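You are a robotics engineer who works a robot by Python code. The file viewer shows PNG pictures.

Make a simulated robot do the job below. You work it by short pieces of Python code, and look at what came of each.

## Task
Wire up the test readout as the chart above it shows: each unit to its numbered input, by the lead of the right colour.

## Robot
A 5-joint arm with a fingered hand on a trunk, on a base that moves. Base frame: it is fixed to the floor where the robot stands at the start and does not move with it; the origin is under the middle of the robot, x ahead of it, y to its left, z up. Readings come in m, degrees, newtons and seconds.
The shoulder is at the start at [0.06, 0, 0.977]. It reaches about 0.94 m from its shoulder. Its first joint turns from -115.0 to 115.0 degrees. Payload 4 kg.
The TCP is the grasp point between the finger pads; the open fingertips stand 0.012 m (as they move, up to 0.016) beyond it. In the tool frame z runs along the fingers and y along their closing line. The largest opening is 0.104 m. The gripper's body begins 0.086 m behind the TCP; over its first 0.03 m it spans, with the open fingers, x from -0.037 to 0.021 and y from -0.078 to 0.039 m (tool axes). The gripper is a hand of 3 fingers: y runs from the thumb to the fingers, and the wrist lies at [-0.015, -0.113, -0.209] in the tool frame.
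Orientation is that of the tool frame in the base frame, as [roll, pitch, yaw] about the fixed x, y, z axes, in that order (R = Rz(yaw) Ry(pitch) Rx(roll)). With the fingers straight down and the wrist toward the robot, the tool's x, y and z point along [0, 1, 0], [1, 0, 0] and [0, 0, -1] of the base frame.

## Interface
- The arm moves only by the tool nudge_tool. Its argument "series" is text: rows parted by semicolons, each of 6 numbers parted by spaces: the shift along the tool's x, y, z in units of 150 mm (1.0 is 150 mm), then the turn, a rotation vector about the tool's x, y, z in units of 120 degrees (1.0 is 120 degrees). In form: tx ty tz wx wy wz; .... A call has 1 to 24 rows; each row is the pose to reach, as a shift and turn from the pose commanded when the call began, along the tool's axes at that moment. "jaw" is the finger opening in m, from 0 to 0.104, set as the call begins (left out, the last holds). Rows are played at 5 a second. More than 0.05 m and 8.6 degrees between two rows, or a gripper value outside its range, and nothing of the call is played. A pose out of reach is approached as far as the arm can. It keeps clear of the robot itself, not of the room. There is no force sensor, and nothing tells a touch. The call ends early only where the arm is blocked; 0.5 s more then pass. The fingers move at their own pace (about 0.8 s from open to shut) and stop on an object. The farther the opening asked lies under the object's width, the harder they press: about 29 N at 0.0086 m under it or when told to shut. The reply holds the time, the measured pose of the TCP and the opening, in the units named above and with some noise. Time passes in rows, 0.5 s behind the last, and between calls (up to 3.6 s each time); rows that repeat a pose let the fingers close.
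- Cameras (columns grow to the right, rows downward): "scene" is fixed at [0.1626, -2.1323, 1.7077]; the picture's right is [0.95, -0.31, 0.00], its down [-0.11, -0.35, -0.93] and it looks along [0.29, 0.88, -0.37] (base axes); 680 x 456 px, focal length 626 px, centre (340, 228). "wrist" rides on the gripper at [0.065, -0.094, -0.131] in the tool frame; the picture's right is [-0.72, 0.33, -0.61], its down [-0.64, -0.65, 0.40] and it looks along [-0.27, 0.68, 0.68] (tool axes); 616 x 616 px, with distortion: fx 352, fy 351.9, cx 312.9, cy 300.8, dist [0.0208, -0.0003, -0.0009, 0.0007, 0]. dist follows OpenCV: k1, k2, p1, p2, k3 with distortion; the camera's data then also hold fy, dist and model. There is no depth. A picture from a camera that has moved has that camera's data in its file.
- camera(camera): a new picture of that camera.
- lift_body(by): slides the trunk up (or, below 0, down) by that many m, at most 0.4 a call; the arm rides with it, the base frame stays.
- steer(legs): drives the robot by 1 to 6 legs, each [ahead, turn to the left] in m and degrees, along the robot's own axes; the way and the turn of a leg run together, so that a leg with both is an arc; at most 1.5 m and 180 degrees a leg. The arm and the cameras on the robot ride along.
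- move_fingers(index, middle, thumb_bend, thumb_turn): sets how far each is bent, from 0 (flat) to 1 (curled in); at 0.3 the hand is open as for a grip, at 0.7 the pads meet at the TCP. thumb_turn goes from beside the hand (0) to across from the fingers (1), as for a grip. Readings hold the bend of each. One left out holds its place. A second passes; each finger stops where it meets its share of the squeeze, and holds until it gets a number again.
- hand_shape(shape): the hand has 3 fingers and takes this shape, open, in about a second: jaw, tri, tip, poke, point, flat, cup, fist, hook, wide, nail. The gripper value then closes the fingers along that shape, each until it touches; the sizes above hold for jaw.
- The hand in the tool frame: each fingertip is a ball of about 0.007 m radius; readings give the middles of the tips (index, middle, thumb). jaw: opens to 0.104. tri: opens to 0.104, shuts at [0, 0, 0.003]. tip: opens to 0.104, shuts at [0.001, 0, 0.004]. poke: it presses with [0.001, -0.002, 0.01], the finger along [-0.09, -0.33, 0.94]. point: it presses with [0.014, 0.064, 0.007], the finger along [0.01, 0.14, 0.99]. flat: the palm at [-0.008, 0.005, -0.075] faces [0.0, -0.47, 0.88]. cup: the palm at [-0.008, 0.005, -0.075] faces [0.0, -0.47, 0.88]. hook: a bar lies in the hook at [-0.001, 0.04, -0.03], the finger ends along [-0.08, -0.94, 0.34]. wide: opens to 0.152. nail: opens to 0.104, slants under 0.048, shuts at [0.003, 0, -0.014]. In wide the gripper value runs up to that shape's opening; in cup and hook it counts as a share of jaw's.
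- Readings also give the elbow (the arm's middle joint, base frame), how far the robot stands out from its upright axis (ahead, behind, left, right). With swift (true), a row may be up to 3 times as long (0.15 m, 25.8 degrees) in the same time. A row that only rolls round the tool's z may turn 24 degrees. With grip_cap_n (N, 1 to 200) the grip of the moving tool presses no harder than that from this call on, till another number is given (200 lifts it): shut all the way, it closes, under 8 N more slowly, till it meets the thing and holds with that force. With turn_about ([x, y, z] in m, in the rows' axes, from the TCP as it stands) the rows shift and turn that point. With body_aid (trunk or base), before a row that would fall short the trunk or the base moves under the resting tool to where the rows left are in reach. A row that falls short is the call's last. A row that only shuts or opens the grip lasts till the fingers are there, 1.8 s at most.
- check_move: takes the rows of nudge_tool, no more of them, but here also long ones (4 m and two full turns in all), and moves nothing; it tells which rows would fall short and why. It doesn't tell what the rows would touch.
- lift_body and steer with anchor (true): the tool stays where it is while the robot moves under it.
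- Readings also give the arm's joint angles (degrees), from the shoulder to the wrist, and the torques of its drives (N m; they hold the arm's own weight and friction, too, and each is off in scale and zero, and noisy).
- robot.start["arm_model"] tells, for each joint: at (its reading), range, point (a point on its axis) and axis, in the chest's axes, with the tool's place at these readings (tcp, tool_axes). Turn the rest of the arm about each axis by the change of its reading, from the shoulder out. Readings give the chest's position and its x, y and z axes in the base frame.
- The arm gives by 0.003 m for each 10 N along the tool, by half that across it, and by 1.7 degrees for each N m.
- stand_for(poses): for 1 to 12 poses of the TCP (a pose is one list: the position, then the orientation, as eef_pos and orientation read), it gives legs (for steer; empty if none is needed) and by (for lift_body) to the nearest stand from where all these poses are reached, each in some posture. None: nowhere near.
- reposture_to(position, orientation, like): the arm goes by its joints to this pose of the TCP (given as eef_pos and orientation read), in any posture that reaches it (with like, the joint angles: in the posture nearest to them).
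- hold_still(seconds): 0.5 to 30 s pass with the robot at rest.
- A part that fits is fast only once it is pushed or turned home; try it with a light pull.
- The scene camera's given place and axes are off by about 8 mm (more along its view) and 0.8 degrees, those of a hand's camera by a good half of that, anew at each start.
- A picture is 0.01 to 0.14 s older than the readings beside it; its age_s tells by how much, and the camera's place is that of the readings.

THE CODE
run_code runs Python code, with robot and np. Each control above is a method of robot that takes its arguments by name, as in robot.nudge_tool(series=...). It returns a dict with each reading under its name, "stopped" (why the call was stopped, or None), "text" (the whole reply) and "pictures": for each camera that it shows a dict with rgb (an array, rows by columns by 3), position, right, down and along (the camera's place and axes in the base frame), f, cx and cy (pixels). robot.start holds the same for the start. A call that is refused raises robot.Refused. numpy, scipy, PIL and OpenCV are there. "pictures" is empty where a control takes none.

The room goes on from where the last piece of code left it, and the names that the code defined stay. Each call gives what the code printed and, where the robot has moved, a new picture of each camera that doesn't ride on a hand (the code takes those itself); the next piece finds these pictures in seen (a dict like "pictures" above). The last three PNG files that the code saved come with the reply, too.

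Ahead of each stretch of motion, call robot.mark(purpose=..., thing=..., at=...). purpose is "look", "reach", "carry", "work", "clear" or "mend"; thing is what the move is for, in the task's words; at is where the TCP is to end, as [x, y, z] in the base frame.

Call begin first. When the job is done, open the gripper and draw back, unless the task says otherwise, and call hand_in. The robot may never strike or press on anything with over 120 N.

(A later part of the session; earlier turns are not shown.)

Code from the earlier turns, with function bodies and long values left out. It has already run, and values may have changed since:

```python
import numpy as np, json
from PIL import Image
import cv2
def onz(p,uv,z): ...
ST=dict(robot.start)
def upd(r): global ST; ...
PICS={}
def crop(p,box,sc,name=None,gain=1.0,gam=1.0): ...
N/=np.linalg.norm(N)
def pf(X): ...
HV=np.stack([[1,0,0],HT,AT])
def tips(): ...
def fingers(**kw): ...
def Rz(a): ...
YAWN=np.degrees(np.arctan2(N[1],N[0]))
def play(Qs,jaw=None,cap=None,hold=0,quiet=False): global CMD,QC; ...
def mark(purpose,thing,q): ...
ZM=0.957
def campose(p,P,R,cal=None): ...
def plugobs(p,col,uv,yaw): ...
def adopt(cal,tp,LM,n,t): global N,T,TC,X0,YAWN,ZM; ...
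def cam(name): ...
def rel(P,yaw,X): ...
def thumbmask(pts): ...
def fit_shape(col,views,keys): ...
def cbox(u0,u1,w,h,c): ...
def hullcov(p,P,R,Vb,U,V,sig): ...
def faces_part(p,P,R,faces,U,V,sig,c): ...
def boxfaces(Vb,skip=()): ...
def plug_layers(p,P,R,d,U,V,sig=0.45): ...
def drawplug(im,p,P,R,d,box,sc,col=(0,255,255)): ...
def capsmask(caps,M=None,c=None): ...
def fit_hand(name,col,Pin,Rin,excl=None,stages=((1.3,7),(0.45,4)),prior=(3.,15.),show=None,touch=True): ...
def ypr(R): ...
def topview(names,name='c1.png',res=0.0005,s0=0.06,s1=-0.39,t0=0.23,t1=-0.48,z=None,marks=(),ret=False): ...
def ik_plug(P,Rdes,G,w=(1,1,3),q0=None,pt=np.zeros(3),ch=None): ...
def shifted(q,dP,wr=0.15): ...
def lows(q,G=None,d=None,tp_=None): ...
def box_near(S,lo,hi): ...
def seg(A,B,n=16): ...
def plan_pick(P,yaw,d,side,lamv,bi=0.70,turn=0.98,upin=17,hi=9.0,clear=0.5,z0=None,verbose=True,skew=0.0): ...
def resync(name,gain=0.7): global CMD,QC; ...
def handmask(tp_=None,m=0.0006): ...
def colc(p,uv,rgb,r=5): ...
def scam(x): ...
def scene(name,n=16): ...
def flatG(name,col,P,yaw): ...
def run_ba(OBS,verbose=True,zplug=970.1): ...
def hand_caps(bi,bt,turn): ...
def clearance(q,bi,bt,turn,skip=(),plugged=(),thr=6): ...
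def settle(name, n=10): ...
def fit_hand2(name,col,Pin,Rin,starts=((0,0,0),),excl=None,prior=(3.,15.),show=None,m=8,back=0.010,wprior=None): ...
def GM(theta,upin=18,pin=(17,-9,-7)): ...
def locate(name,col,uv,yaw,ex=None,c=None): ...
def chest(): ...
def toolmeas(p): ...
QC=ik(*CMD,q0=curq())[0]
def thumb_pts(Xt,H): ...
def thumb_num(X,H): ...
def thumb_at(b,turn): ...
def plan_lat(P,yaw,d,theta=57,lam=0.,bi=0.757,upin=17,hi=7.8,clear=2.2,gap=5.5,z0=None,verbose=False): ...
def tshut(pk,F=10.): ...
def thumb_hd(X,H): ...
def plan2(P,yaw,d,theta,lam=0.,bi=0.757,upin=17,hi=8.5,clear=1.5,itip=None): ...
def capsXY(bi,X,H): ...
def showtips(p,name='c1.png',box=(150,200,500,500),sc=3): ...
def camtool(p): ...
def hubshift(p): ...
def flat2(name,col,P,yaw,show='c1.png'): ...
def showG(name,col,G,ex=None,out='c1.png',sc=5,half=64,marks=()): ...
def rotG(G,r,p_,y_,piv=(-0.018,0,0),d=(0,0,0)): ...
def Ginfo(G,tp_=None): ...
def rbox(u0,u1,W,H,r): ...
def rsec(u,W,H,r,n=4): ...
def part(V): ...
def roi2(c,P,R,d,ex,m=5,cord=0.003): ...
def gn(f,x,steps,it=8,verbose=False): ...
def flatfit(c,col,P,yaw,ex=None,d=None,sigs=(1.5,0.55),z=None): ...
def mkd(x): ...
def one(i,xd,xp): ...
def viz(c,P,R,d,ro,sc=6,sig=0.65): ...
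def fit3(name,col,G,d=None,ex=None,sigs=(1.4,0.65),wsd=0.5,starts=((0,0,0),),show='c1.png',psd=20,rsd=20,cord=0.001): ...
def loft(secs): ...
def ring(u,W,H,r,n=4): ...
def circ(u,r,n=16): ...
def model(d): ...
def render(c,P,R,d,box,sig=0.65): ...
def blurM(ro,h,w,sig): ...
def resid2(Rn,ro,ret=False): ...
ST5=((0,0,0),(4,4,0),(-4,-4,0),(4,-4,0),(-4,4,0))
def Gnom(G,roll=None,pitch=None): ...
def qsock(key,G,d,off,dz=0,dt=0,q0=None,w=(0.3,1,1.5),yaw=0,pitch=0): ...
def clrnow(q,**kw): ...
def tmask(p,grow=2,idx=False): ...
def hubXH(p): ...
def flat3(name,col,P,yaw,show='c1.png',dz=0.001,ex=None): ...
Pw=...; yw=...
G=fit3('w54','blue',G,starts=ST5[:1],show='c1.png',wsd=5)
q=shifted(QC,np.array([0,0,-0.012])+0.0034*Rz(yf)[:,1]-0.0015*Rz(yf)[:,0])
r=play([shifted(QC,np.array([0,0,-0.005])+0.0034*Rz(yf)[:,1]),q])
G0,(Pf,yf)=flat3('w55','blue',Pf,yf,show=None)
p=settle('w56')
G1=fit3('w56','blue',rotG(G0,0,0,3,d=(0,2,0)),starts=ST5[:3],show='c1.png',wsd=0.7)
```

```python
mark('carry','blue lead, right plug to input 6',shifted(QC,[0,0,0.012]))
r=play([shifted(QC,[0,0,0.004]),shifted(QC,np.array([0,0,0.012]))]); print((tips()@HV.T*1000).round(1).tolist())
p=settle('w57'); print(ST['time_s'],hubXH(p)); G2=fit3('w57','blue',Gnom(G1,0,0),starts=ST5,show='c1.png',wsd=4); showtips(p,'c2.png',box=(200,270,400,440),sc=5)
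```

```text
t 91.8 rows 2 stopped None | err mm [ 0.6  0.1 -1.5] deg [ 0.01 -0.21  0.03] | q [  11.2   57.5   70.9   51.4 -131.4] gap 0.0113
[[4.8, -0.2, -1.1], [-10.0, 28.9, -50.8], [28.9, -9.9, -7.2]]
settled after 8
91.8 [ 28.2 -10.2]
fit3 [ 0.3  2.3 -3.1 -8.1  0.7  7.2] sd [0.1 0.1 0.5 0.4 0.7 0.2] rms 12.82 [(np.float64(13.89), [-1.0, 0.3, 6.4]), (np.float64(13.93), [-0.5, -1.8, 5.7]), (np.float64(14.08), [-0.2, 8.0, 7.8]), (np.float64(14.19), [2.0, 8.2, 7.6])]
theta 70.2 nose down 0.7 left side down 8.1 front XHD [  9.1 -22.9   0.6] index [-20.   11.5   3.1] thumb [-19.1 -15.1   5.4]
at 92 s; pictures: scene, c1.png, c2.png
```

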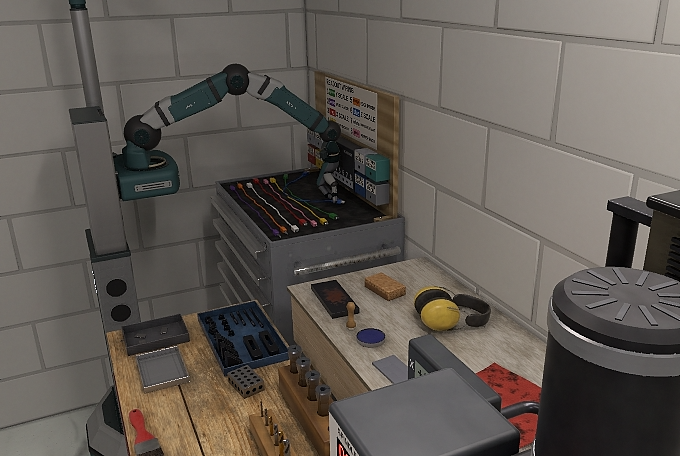

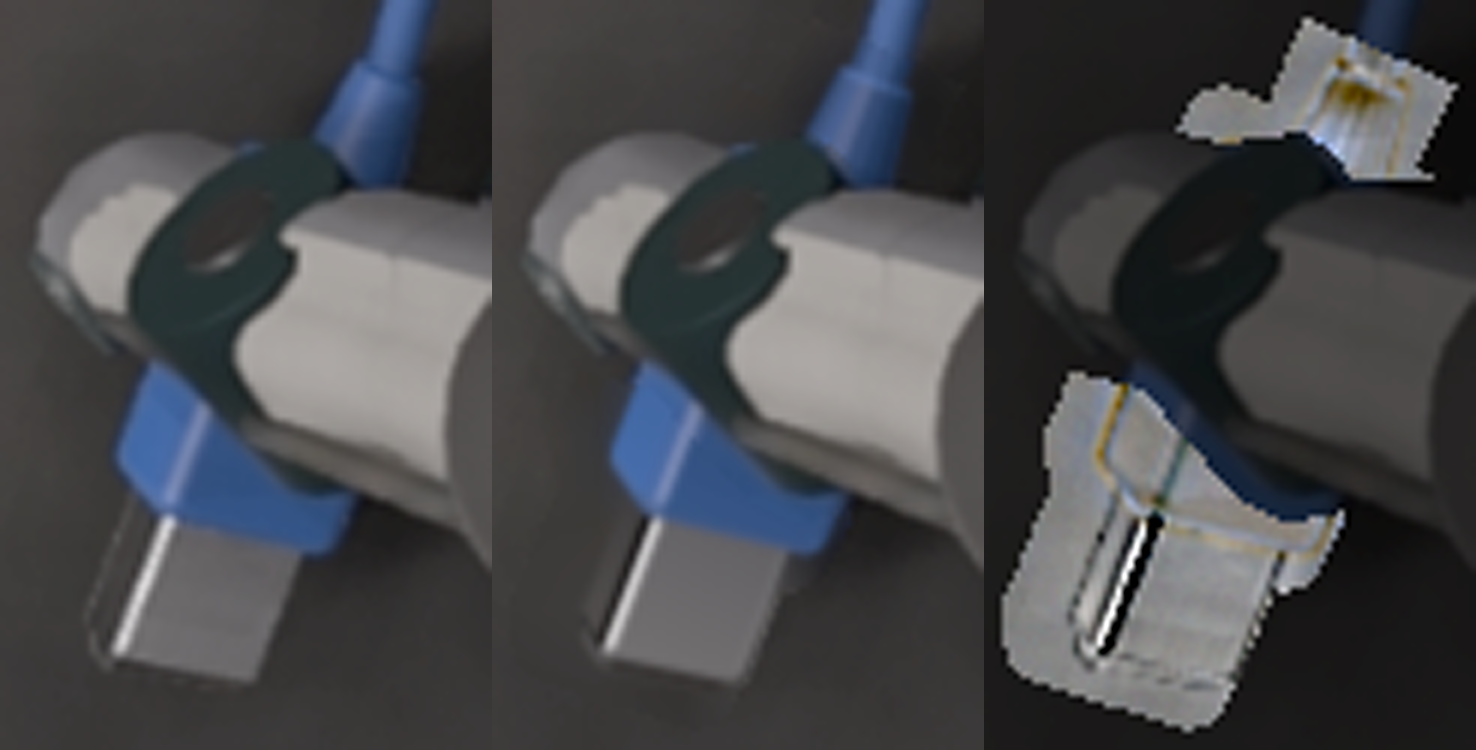

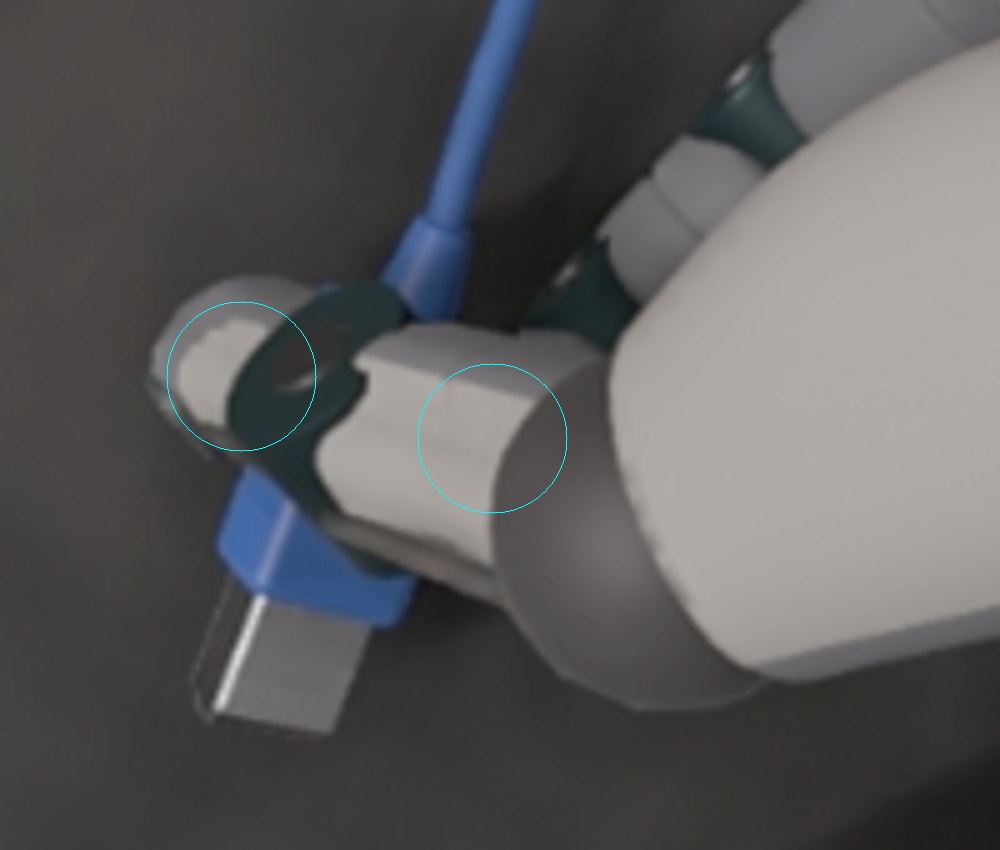

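```python
fingers(index=0.772); p=settle('w58'); print(ST['time_s'],hubXH(p)); G3=fit3('w58','blue',rotG(G2,8,0,-3,d=(0,0,1.5)),starts=ST5,show='c1.png',wsd=3); showtips(p,'c2.png',box=(200,270,400,440),sc=5)
```

```text
bend [0.77, 1.0, 0.69, 0.87] stopped None gap 0.0094 
 tips tool [[4.6, -7.5, -8.0], [-10.0, -7.5, -57.9], [28.5, -8.2, -1.6]] 
 XHD [[4.6, -1.2, -10.9], [-10.0, 28.9, -50.8], [28.5, -5.6, -6.2]]
settled after 3
93.5 [ 28.5 -11.2]
fit3 [-1.9 -1.  -0.8 -5.8  8.8  0.8] sd [0.2 0.3 1.1 1.  1.6 0.5] rms 13.41 [(np.float64(13.41), [-5.4, 9.4, 2.1]), (np.float64(13.42), [-5.5, 7.9, 2.3]), (np.float64(13.42), [-6.4, 6.2, 1.2]), (np.float64(13.42), [-5.8, 6.7, 1.5])]
theta 72.4 nose down 9.1 left side down 5.8 front XHD [ 11.2 -21.3   2.5] index [-19.1  11.2  11.7] thumb [-21.4 -12.2   4.1]
at 93 s; pictures: scene, c1.png, c2.png
```

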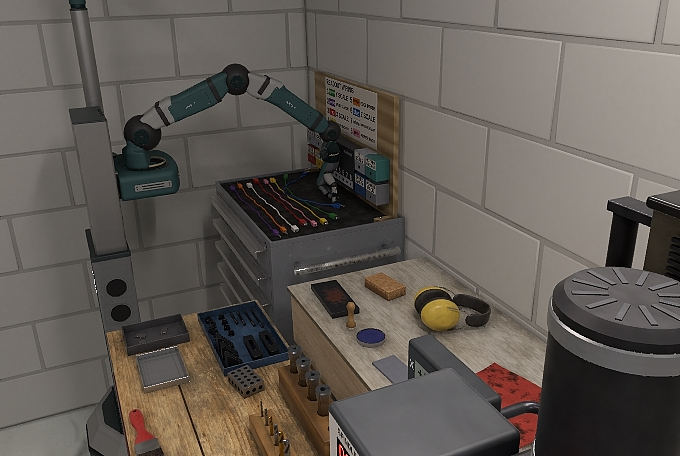

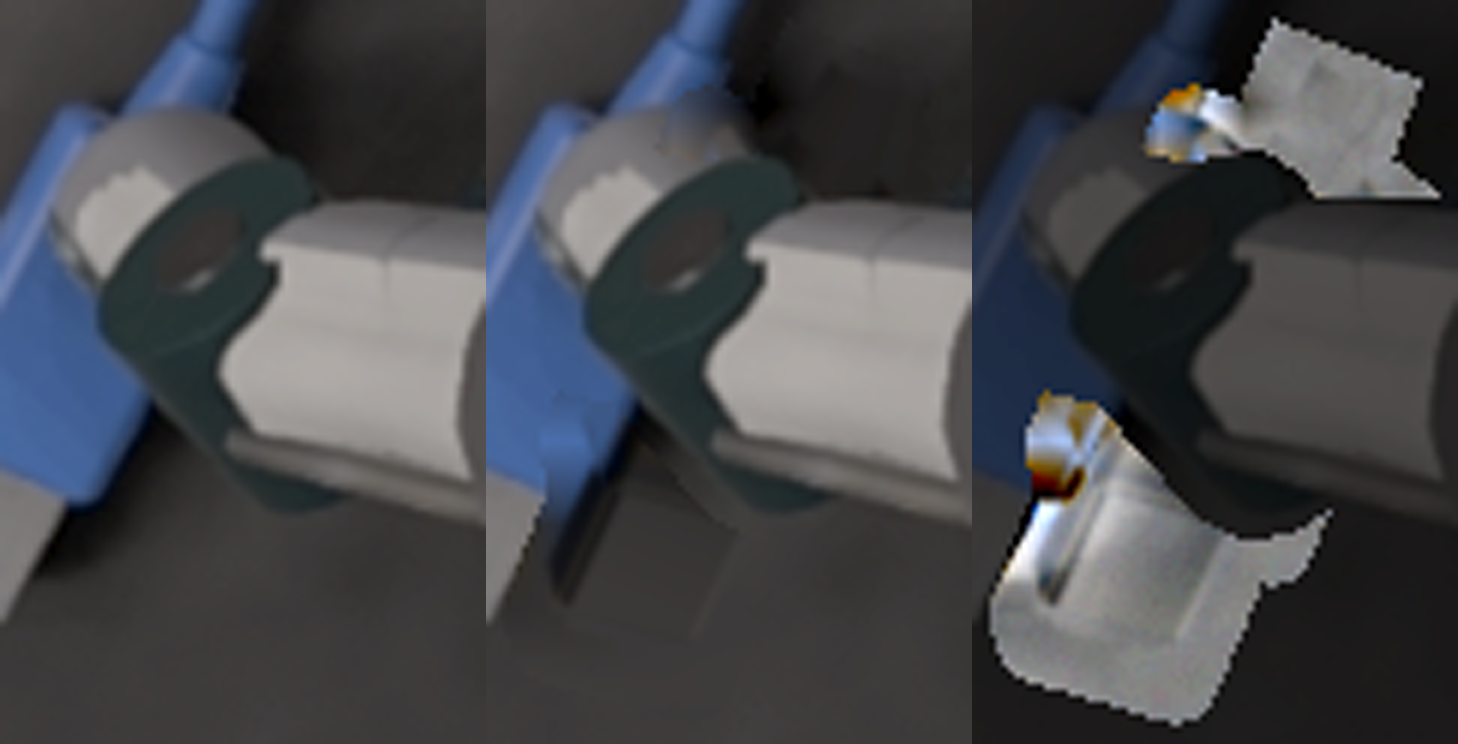

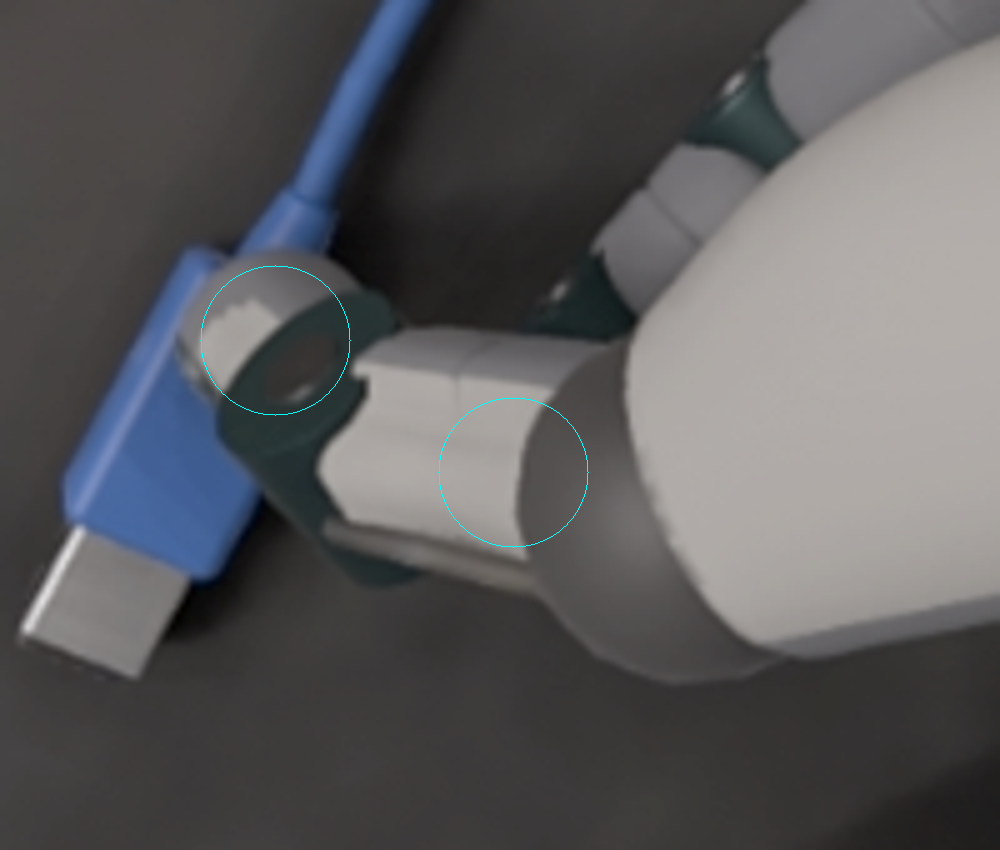

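```python
c=cam('w58'); C=onz(c,(200+150/5,270+490/5),ZM+0.013); B=onz(c,(200+290/5,270+225/5),ZM+0.010); y=np.degrees(np.arctan2(*(C-B)[1::-1])); P=C+Rz(y)@[0.008,0,0]
G0,(Pf,yf)=flat3('w58','blue',P,y,show='c1.png'); print(pf(Pf),yf-YAWN)
PIP0=np.array([341,282]); 
def track(p,ref,c0,r=11,s_=16):
    def gr(a):
        a=cv2.GaussianBlur(a.astype(np.float32),(0,0),0.8); return np.clip((a[...,1]-a[...,0])/(a.mean(2)+15),-.05,.25).astype(np.float32)
    x,y=c0; T_=gr(ref)[y-r:y+r+1,x-r:x+r+1]; m=cv2.matchTemplate(gr(p)[y-r-s_:y+r+1+s_,x-r-s_:x+r+1+s_],T_,cv2.TM_CCOEFF_NORMED); j,i=np.unravel_index(m.argmax(),m.shape); return i-s_,j-s_,round(float(m.max()),2)
ims=[]
for n in ['w42','w44','w46','w47','w49','w50','w51','w52','w53','w54','w55','w56','w57','w58']:
    print(n,track(PICS[n]['rgb'],PICS['w56']['rgb'],PIP0),(np.array(PICS[n]['st']['fingertips'])[[0,2]]@HV.T*1000).round(1).tolist())
    a=np.array(crop(PICS[n],(290,255,370,345),3,gam=0.6)); cv2.putText(a,n,(2,14),0,0.5,(255,255,0)); cv2.circle(a,(int((341-290)*3),int((282-255)*3)),3,(255,0,0),-1); ims.append(a)
Image.fromarray(np.vstack([np.hstack(ims[i:i+5]+[np.zeros_like(ims[0])]*(5-len(ims[i:i+5]))) for i in(0,5,10)])).save('c2.png')
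```

```text
flat: moved [-2.   1.6] 1.2 rms 11.9
theta 77.1 nose down 0.2 left side down 0.2 front XHD [ 23.5 -29.5   8.2] index [-23.5  24.7  19.2] thumb [-24.5   0.4  14.4]
[-0.0514 -0.2781  0.9669] -46.58872897456076
w42 (np.int64(0), np.int64(-1), 0.96) [[6.4, -1.1, -6.1], [32.6, -8.1, -6.5]]
w44 (np.int64(-3), np.int64(-2), 0.91) [[6.2, -1.2, -8.3], [37.7, -7.7, -8.7]]
w46 (np.int64(-3), np.int64(-2), 0.92) [[6.2, -1.2, -8.3], [39.2, -8.6, -8.4]]
w47 (np.int64(1), np.int64(-1), 0.98) [[4.7, -0.3, -7.9], [30.2, -13.7, -10.1]]
w49 (np.int64(6), np.int64(-8), 0.81) [[4.3, 6.5, 5.3], [24.2, -6.2, -2.9]]
w50 (np.int64(1), np.int64(-9), 0.91) [[7.1, 4.4, 1.9], [30.9, -5.8, -3.5]]
w51 (np.int64(1), np.int64(0), 0.98) [[4.8, -0.9, -7.3], [35.3, -7.9, -5.6]]
w52 (np.int64(3), np.int64(-16), 0.6) [[5.0, -0.8, -4.9], [47.6, -5.7, -9.8]]
w53 (np.int64(1), np.int64(0), 0.99) [[5.3, 0.2, -5.0], [33.4, -9.6, -7.7]]
w54 (np.int64(2), np.int64(4), 0.83) [[5.4, -1.6, -7.0], [31.9, -5.9, -4.3]]
w55 (np.int64(1), np.int64(0), 0.85) [[5.1, -0.3, -5.4], [41.8, -7.4, -9.0]]
w56 (np.int64(0), np.int64(0), 1.0) [[5.0, -1.5, -6.4], [33.6, -8.3, -7.9]]
w57 (np.int64(7), np.int64(3), 0.8) [[4.8, -0.2, -1.1], [28.9, -9.9, -7.2]]
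w58 (np.int64(6), np.int64(5), 0.8) [[4.6, -1.2, -10.9], [28.5, -5.6, -6.2]]
at 93 s; pictures: c1.png, c2.png
```

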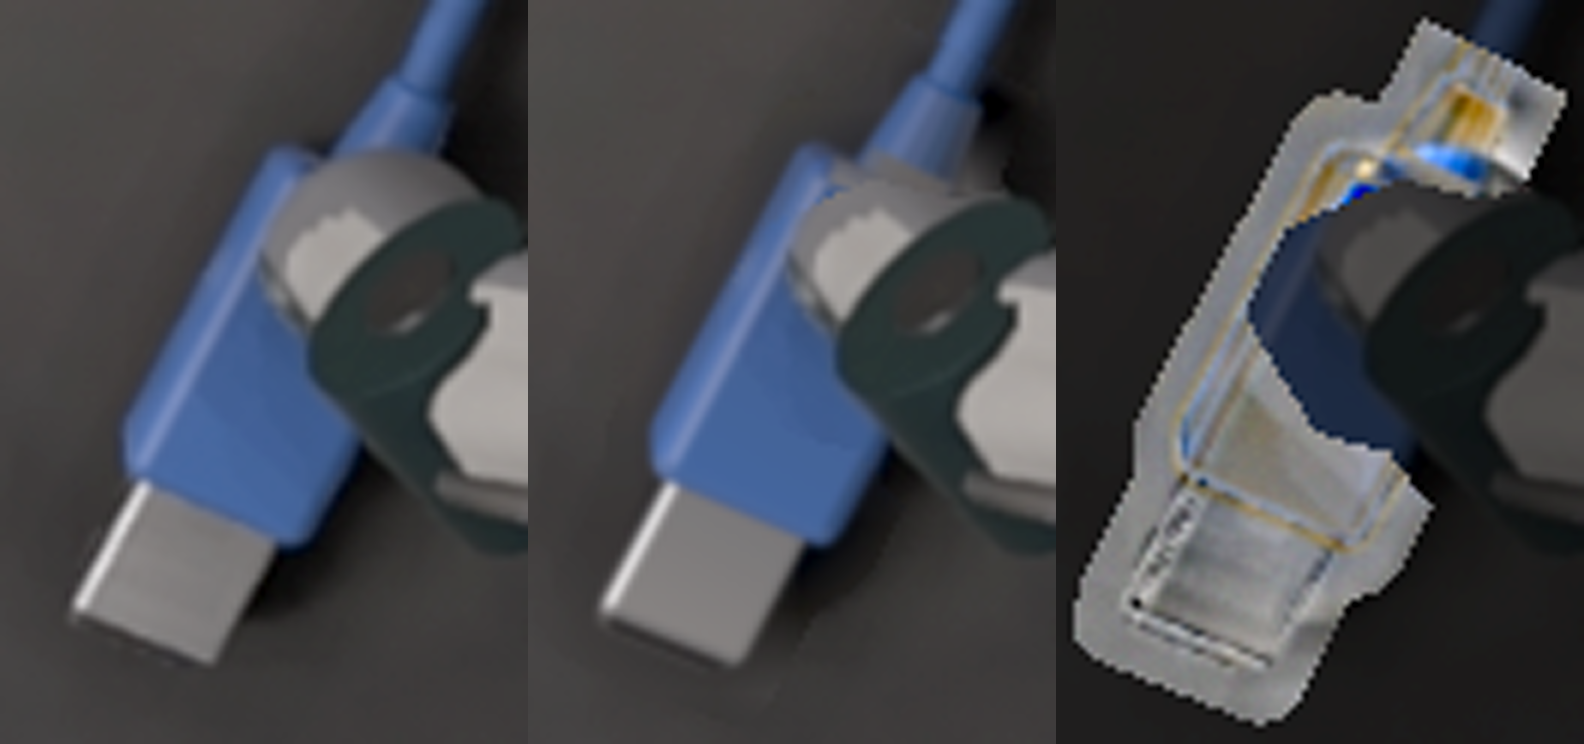

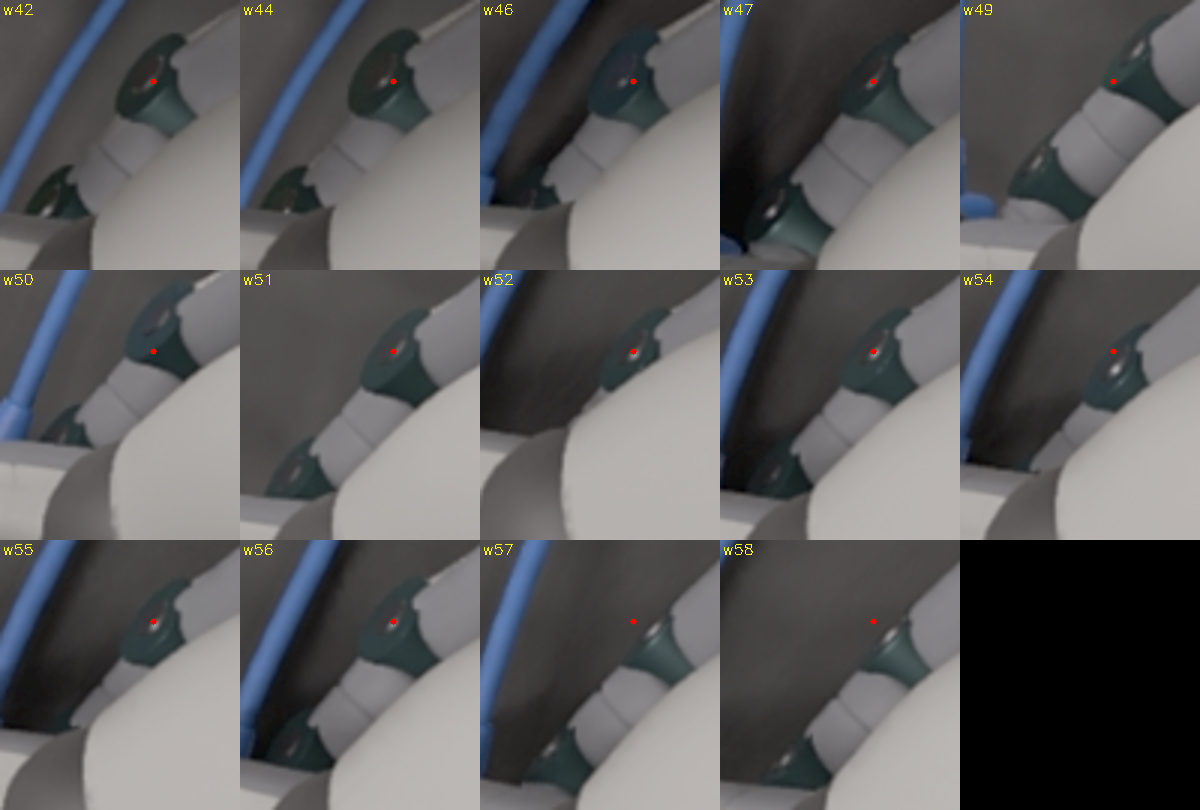

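```python
p=settle('w59'); print(hubXH(p),track(p['rgb'],PICS['w56']['rgb'],PIP0))
Image.fromarray(np.hstack([np.array(crop(PICS[n],(210,250,400,420),3,gam=0.65)) for n in('w51','w58','w59')])).save('c1.png')
s=scene('s46'); crop(s,(305,170,355,215),18,'c2.png',gam=0.7)
```

```text
[ 28.7 -11.3] (np.int64(6), np.int64(5), 0.8)
at 93 s; pictures: c1.png, c2.png
```

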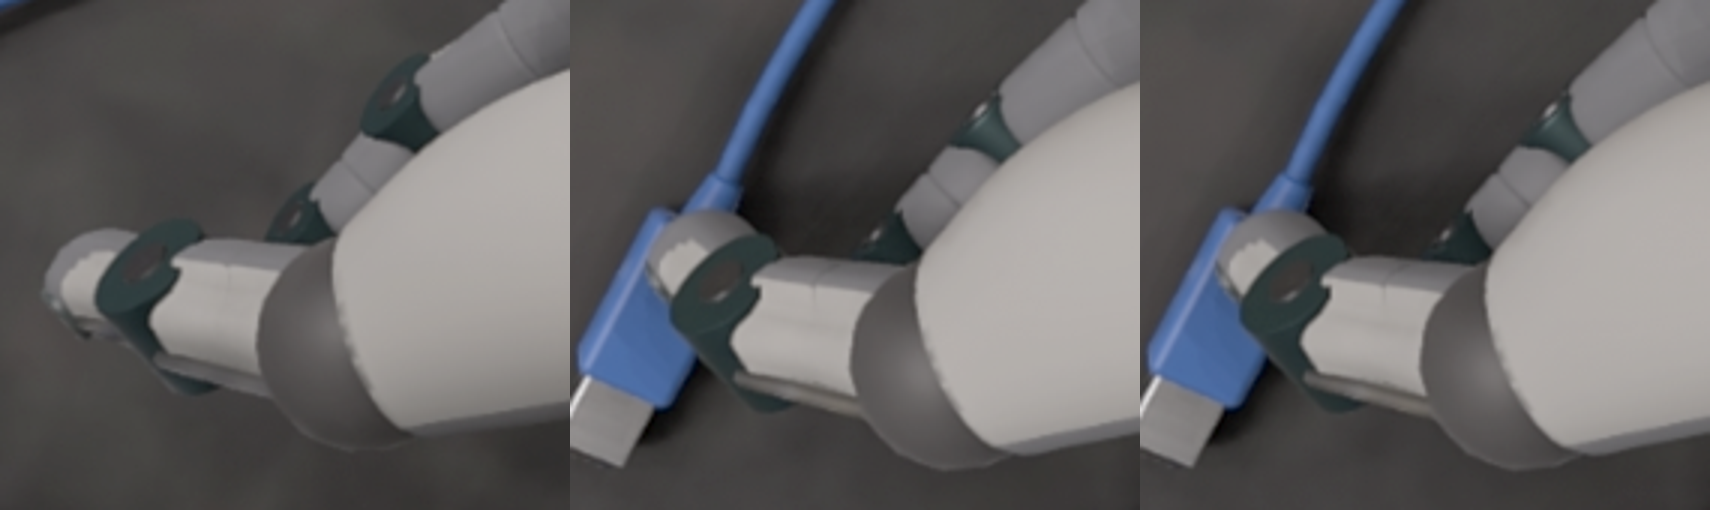

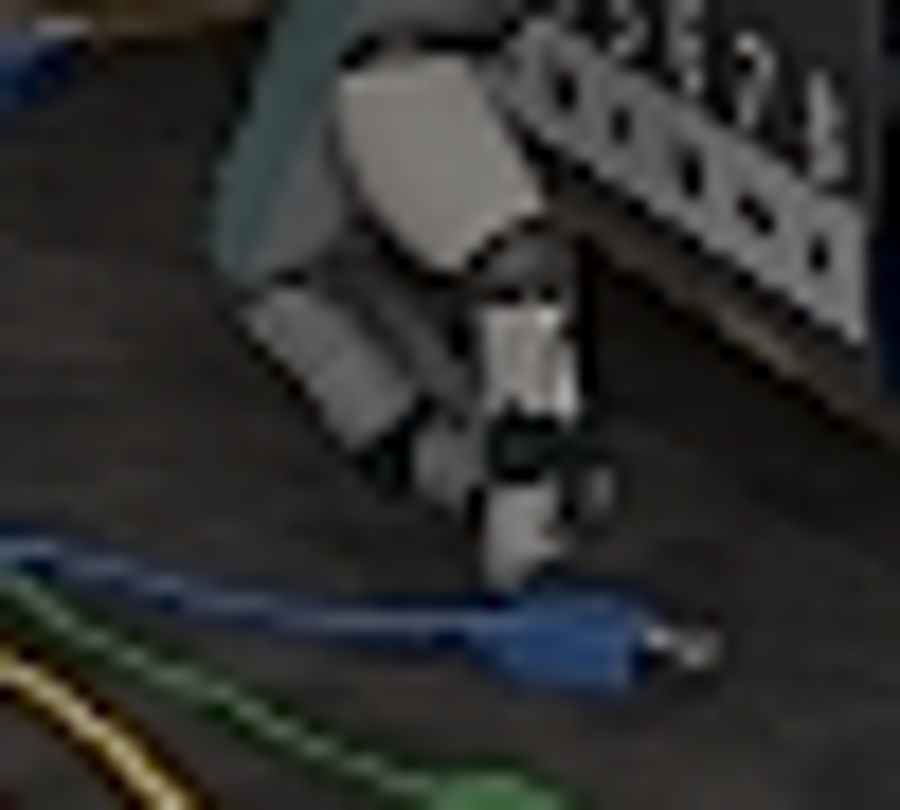

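```python
mark('mend','blue lead, right plug',QC)
r=play([shifted(QC,[0,0,0.006])])
fingers(index=0.757,thumb_bend=0.702,thumb_turn=0.66); p=settle('w60'); print(hubXH(p),track(p['rgb'],PICS['w56']['rgb'],PIP0))
G0,(Pf,yf)=flat3('w60','blue',Pf,yf,show='c1.png'); showtips(p,'c2.png',box=(200,250,400,440),sc=4)
```

```text
t 94.1 rows 1 stopped None | err mm [ 0.6  0.  -0.6] deg [ 0.01 -0.21 -0.02] | q [  11.2   56.9   70.9   52.  -131.4] gap 0.009
bend [0.75, 1.0, 0.69, 0.74] stopped None gap 0.0211 
 tips tool [[5.3, -5.3, -4.5], [-10.0, -7.5, -57.9], [40.4, -9.8, -2.6]] 
 XHD [[5.3, -1.5, -6.8], [-10.0, 28.9, -50.8], [40.4, -6.3, -8.0]]
[40.4 -4.7] (np.int64(2), np.int64(0), 0.71)
flat: moved [-0.1 -0. ] -0.1 rms 12.5
theta 77.2 nose down 0.1 left side down 0.1 front XHD [ 23.6 -29.5  14.9] index [-23.2  24.   21.6] thumb [-26.4 -11.3  22.7]
at 95 s; pictures: scene, c1.png, c2.png
```

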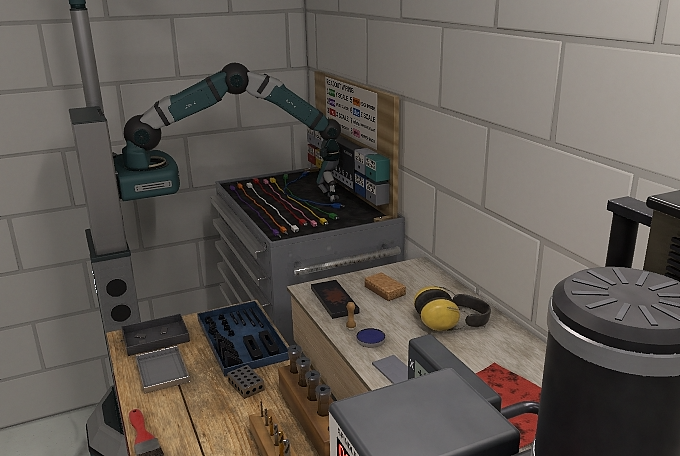

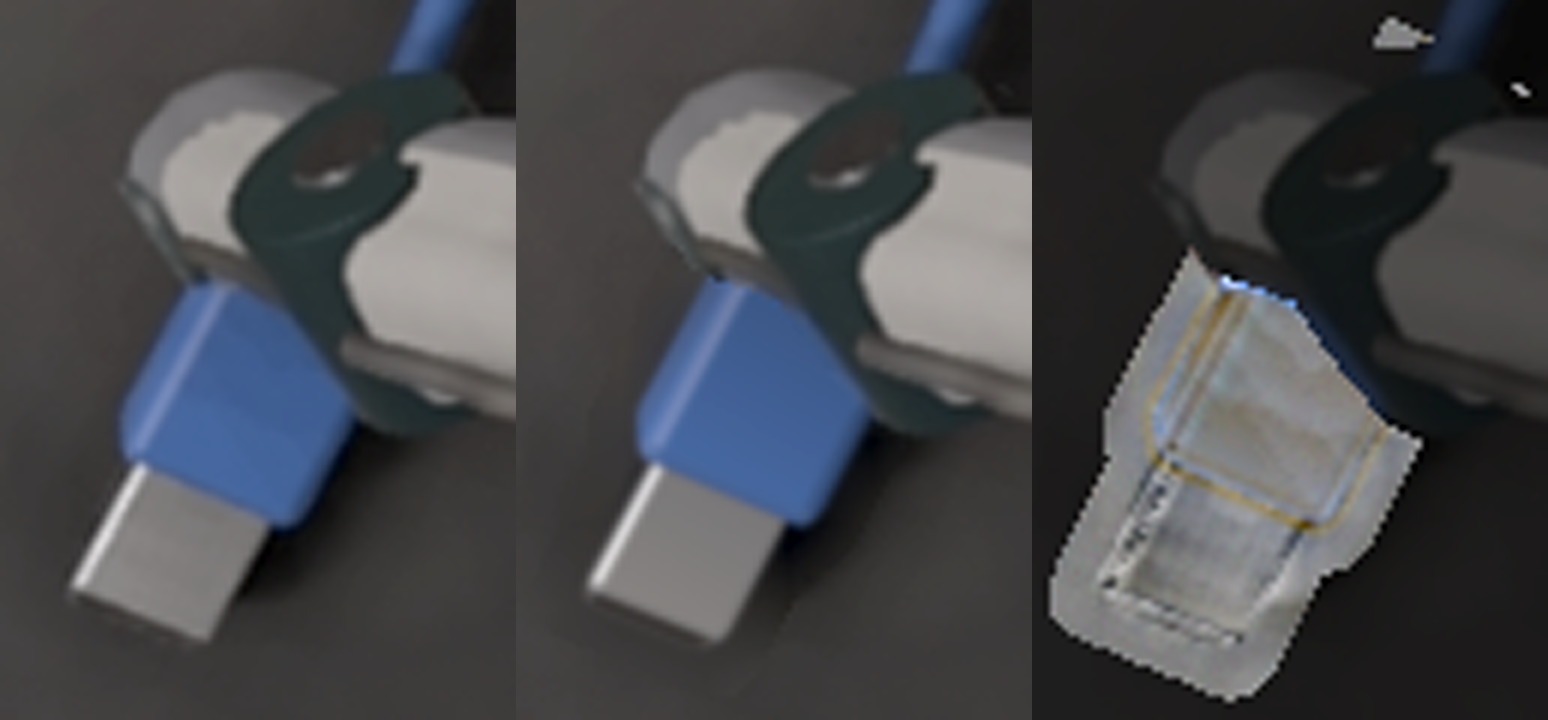

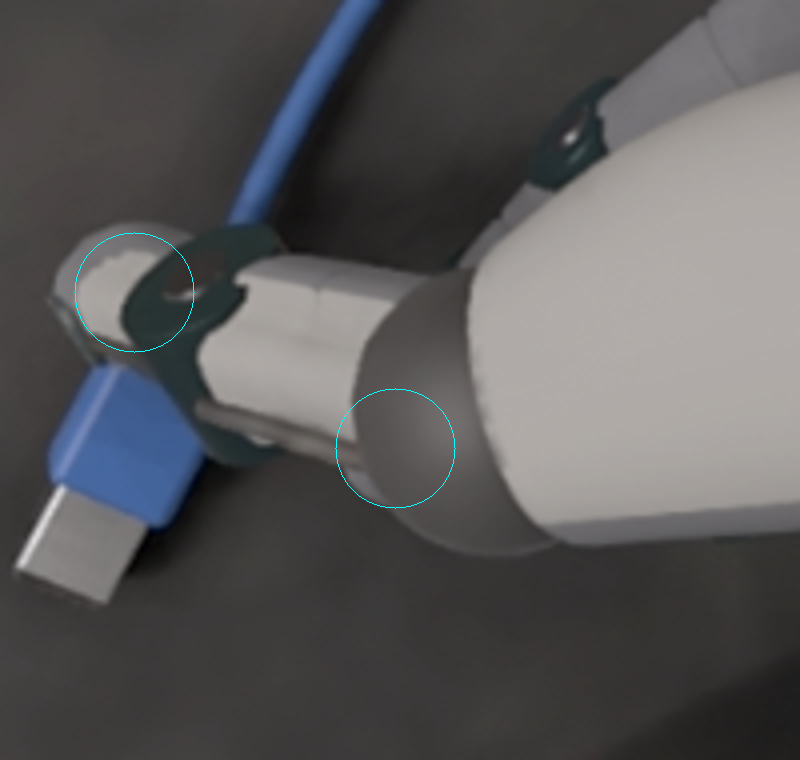

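```python
dP=Rz(yf)@np.array([3.7,-8.2,-17.2])/1000
r=play([shifted(QC,dP*[1,1,0.35]),shifted(QC,dP)]); print(r['joint torques'])
fingers(thumb_turn=0.79); p=settle('w61'); print(ST['time_s'],ST['joint torques'],hubXH(p),track(p['rgb'],PICS['w56']['rgb'],PIP0))
Gs=(G0[0]-toolmeas(p)[1].T@dP,G0[1]); G1=fit3('w61','blue',rotG(Gs,0,0,0,d=(0,1.5,0)),starts=ST5[:3],show='c1.png',wsd=0.7)
r=upd(robot.hold_still(seconds=1.0)); print(r['time_s'],r['joint torques'],(tips()@HV.T*1000).round(1).tolist()); p=settle('w62'); print(hubXH(p),track(p['rgb'],PICS['w56']['rgb'],PIP0))
G1=fit3('w62','blue',G1,starts=ST5[:3],show='c2.png',wsd=0.7)
```

```text
t 96.1 rows 2 stopped None | err mm [-0.  -0.4 -1.3] deg [-0.06 -0.2  -0.07] | q [  12.1   58.3   71.3   50.2 -132.3] gap 0.0228
[1.45, -23.58, -1.23, -6.62, -0.1, -0.35, -0.22]
bend [0.75, 1.0, 0.67, 0.8] stopped None gap 0.0137 
 tips tool [[5.3, -3.9, -3.0], [-10.0, -7.5, -57.9], [34.0, -8.9, -1.7]] 
 XHD [[5.3, -1.3, -4.7], [-10.0, 28.9, -50.8], [34.0, -6.1, -6.7]]
settled after 3
97.2 [1.04, -23.68, -1.23, -6.87, -0.12, -0.19, -0.21] [33.9 -5.5] (np.int64(-2), np.int64(-2), 0.96)
fit3 [-1.4 -0.1 -0.  -0.1  0.4 -7.3] sd [0.1 0.1 0.3 0.3 0.5 0.2] rms 11.89 [(np.float64(11.97), [-0.3, -7.7, -9.1]), (np.float64(12.06), [-4.5, -2.6, -8.0])]
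theta 84.5 nose down 0.5 left side down 0.2 front XHD [ 17.5 -22.8  -2.2] index [-20.2  14.2   2.5] thumb [-18.2 -14.8   4.3]
98.3 [0.96, -23.54, -1.32, -6.6, -0.12, -0.27, -0.17] [[5.3, -1.3, -4.7], [-10.0, 28.9, -50.8], [34.8, -2.2, -5.8]]
[34.8 -6.6] (np.int64(-2), np.int64(-2), 0.96)
fit3 [-0.4 -0.1  0.   0.9  0.8 -0.9] sd [0.1 0.1 0.3 0.4 0.4 0.2] rms 12.23 [(np.float64(12.23), [0.5, 0.0, -1.2]), (np.float64(12.42), [-3.4, -4.6, -2.1])]
theta 85.4 nose down 1.3 left side down -0.7 front XHD [ 18.  -22.4  -1.9] index [-20.1  14.4   2.2] thumb [-21.6 -15.1   3.5]
at 98 s; pictures: scene, c1.png, c2.png
```

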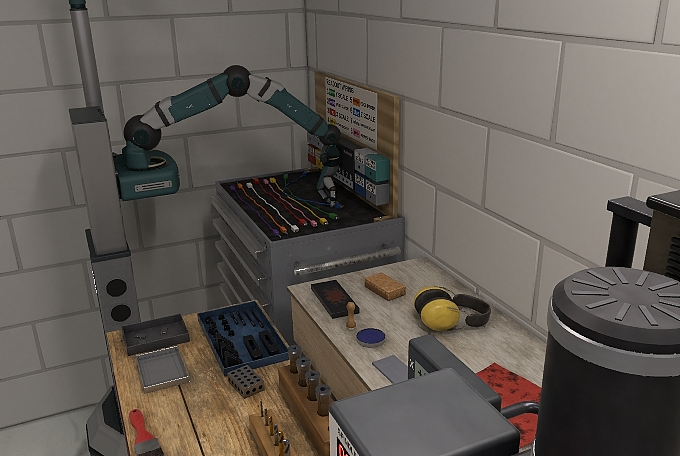

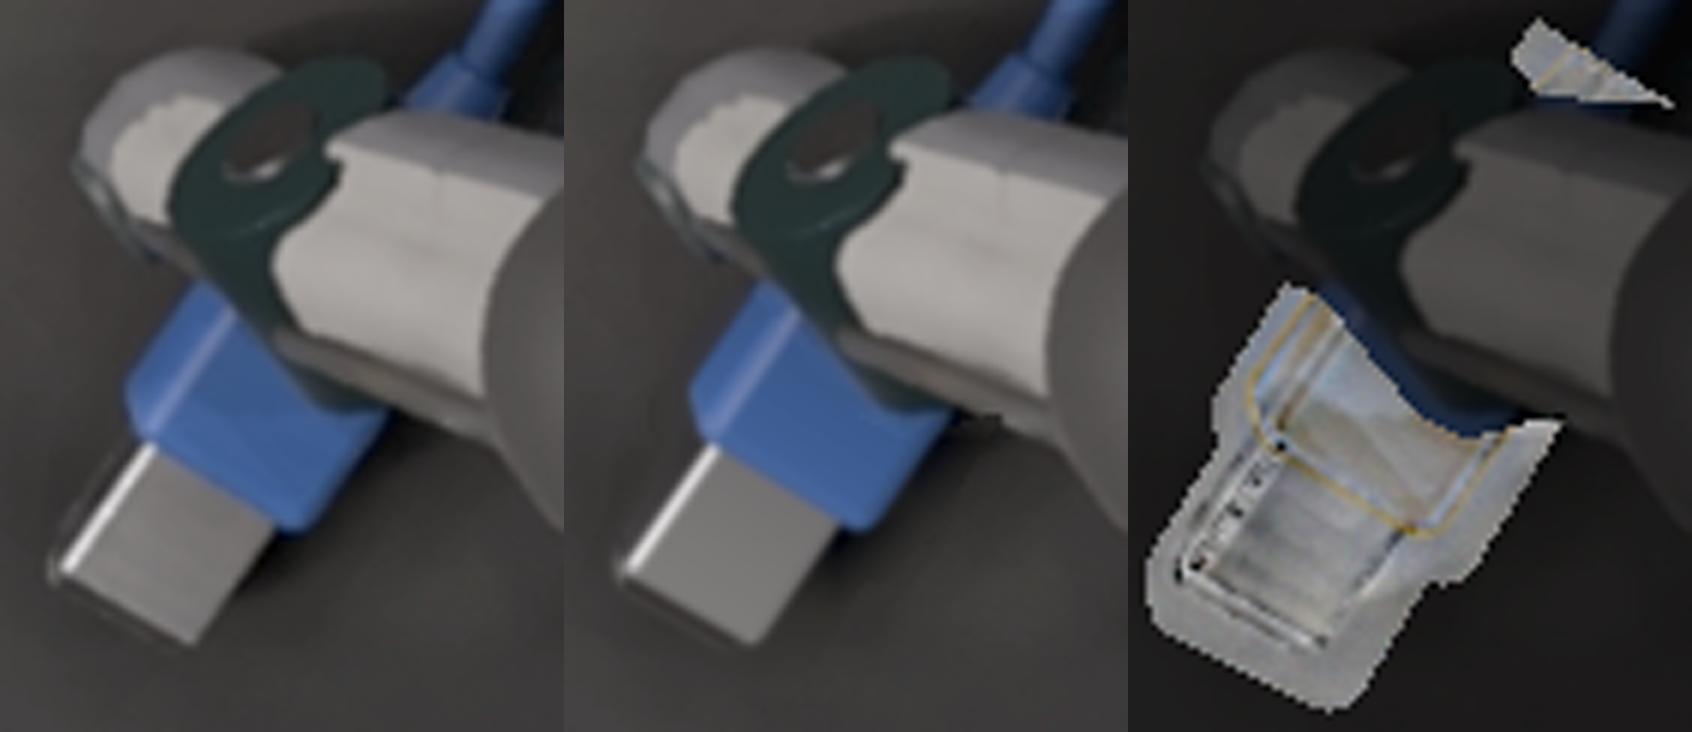

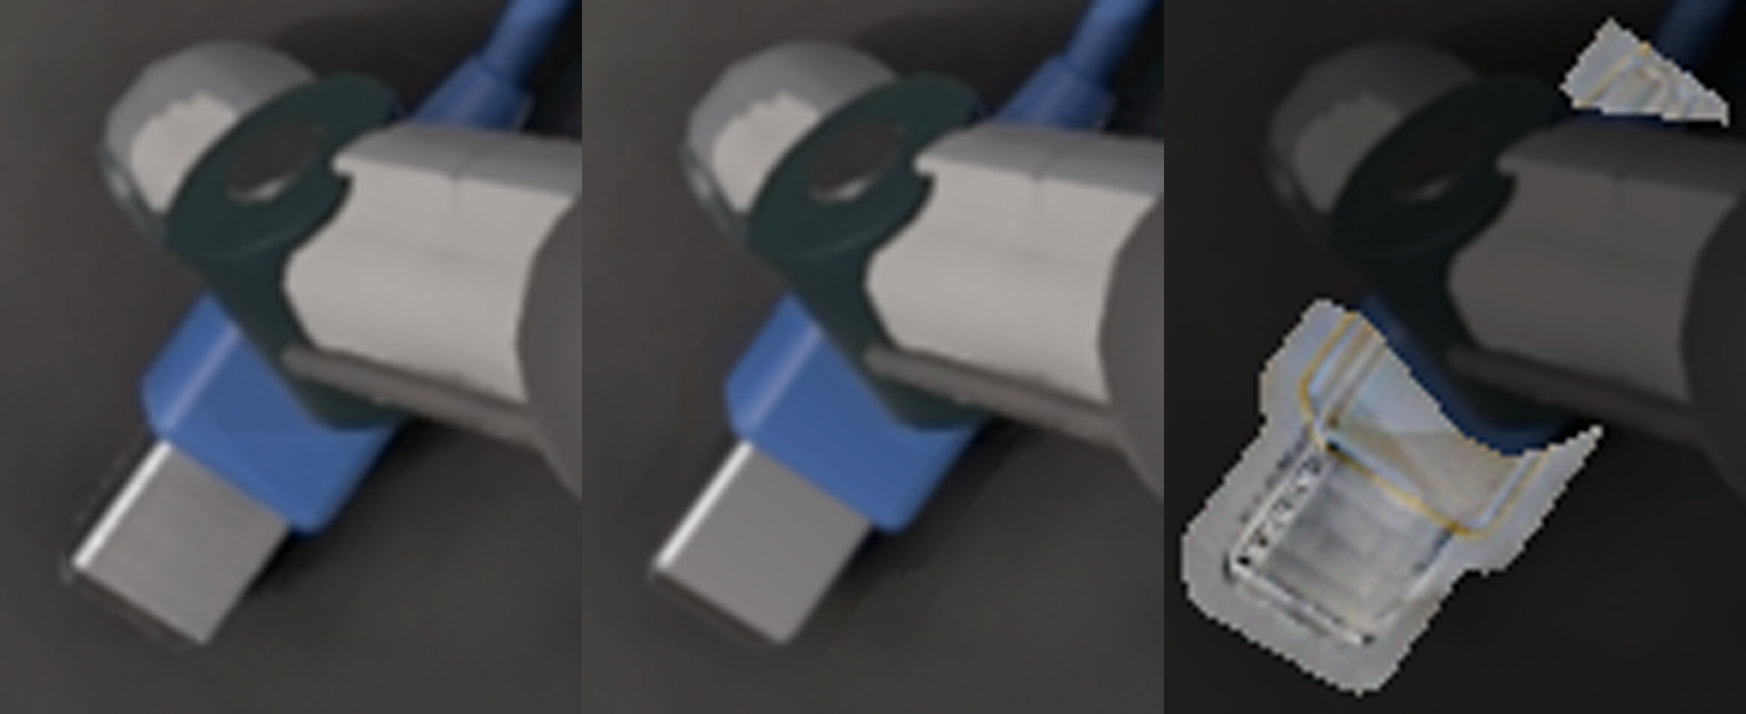

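```python
mark('carry','blue lead, right plug to input 6',shifted(QC,[0,0,0.012]))
r=play([shifted(QC,[0,0,0.004]),shifted(QC,np.array([0,0,0.012]))]); print((tips()@HV.T*1000).round(1).tolist())
p=settle('w63'); print(ST['time_s'],hubXH(p),track(p['rgb'],PICS['w56']['rgb'],PIP0)); G2=fit3('w63','blue',Gnom(G1,0,0),starts=ST5,show='c1.png',wsd=4); showtips(p,'c2.png',box=(200,270,400,440),sc=5)
```

```text
t 99.1 rows 2 stopped None | err mm [-0.3 -0.4 -0.8] deg [-0.02 -0.17 -0.07] | q [  12.1   57.    71.6   51.2 -132.3] gap 0.0137
[[6.3, -1.1, -3.9], [-10.0, 28.9, -50.8], [34.8, -2.2, -5.8]]
99.1 [34.9 -6.6] (np.int64(-2), np.int64(-2), 0.96)
fit3 [-0.4 -0.3 -0.1 -1.7 -2.6 -1.9] sd [0.1 0.1 0.4 0.4 0.6 0.2] rms 12.19 [(np.float64(12.19), [-1.6, 3.8, -0.4]), (np.float64(12.21), [-2.1, -2.9, -2.0]), (np.float64(12.32), [-5.6, 2.1, -0.6]), (np.float64(12.37), [-5.6, -3.5, -2.0])]
theta 87.2 nose down -2.6 left side down 1.7 front XHD [ 19.  -22.1  -3. ] index [-20.4  13.6   2.2] thumb [-20.5 -15.    3.2]
at 99 s; pictures: scene, c1.png, c2.png
```

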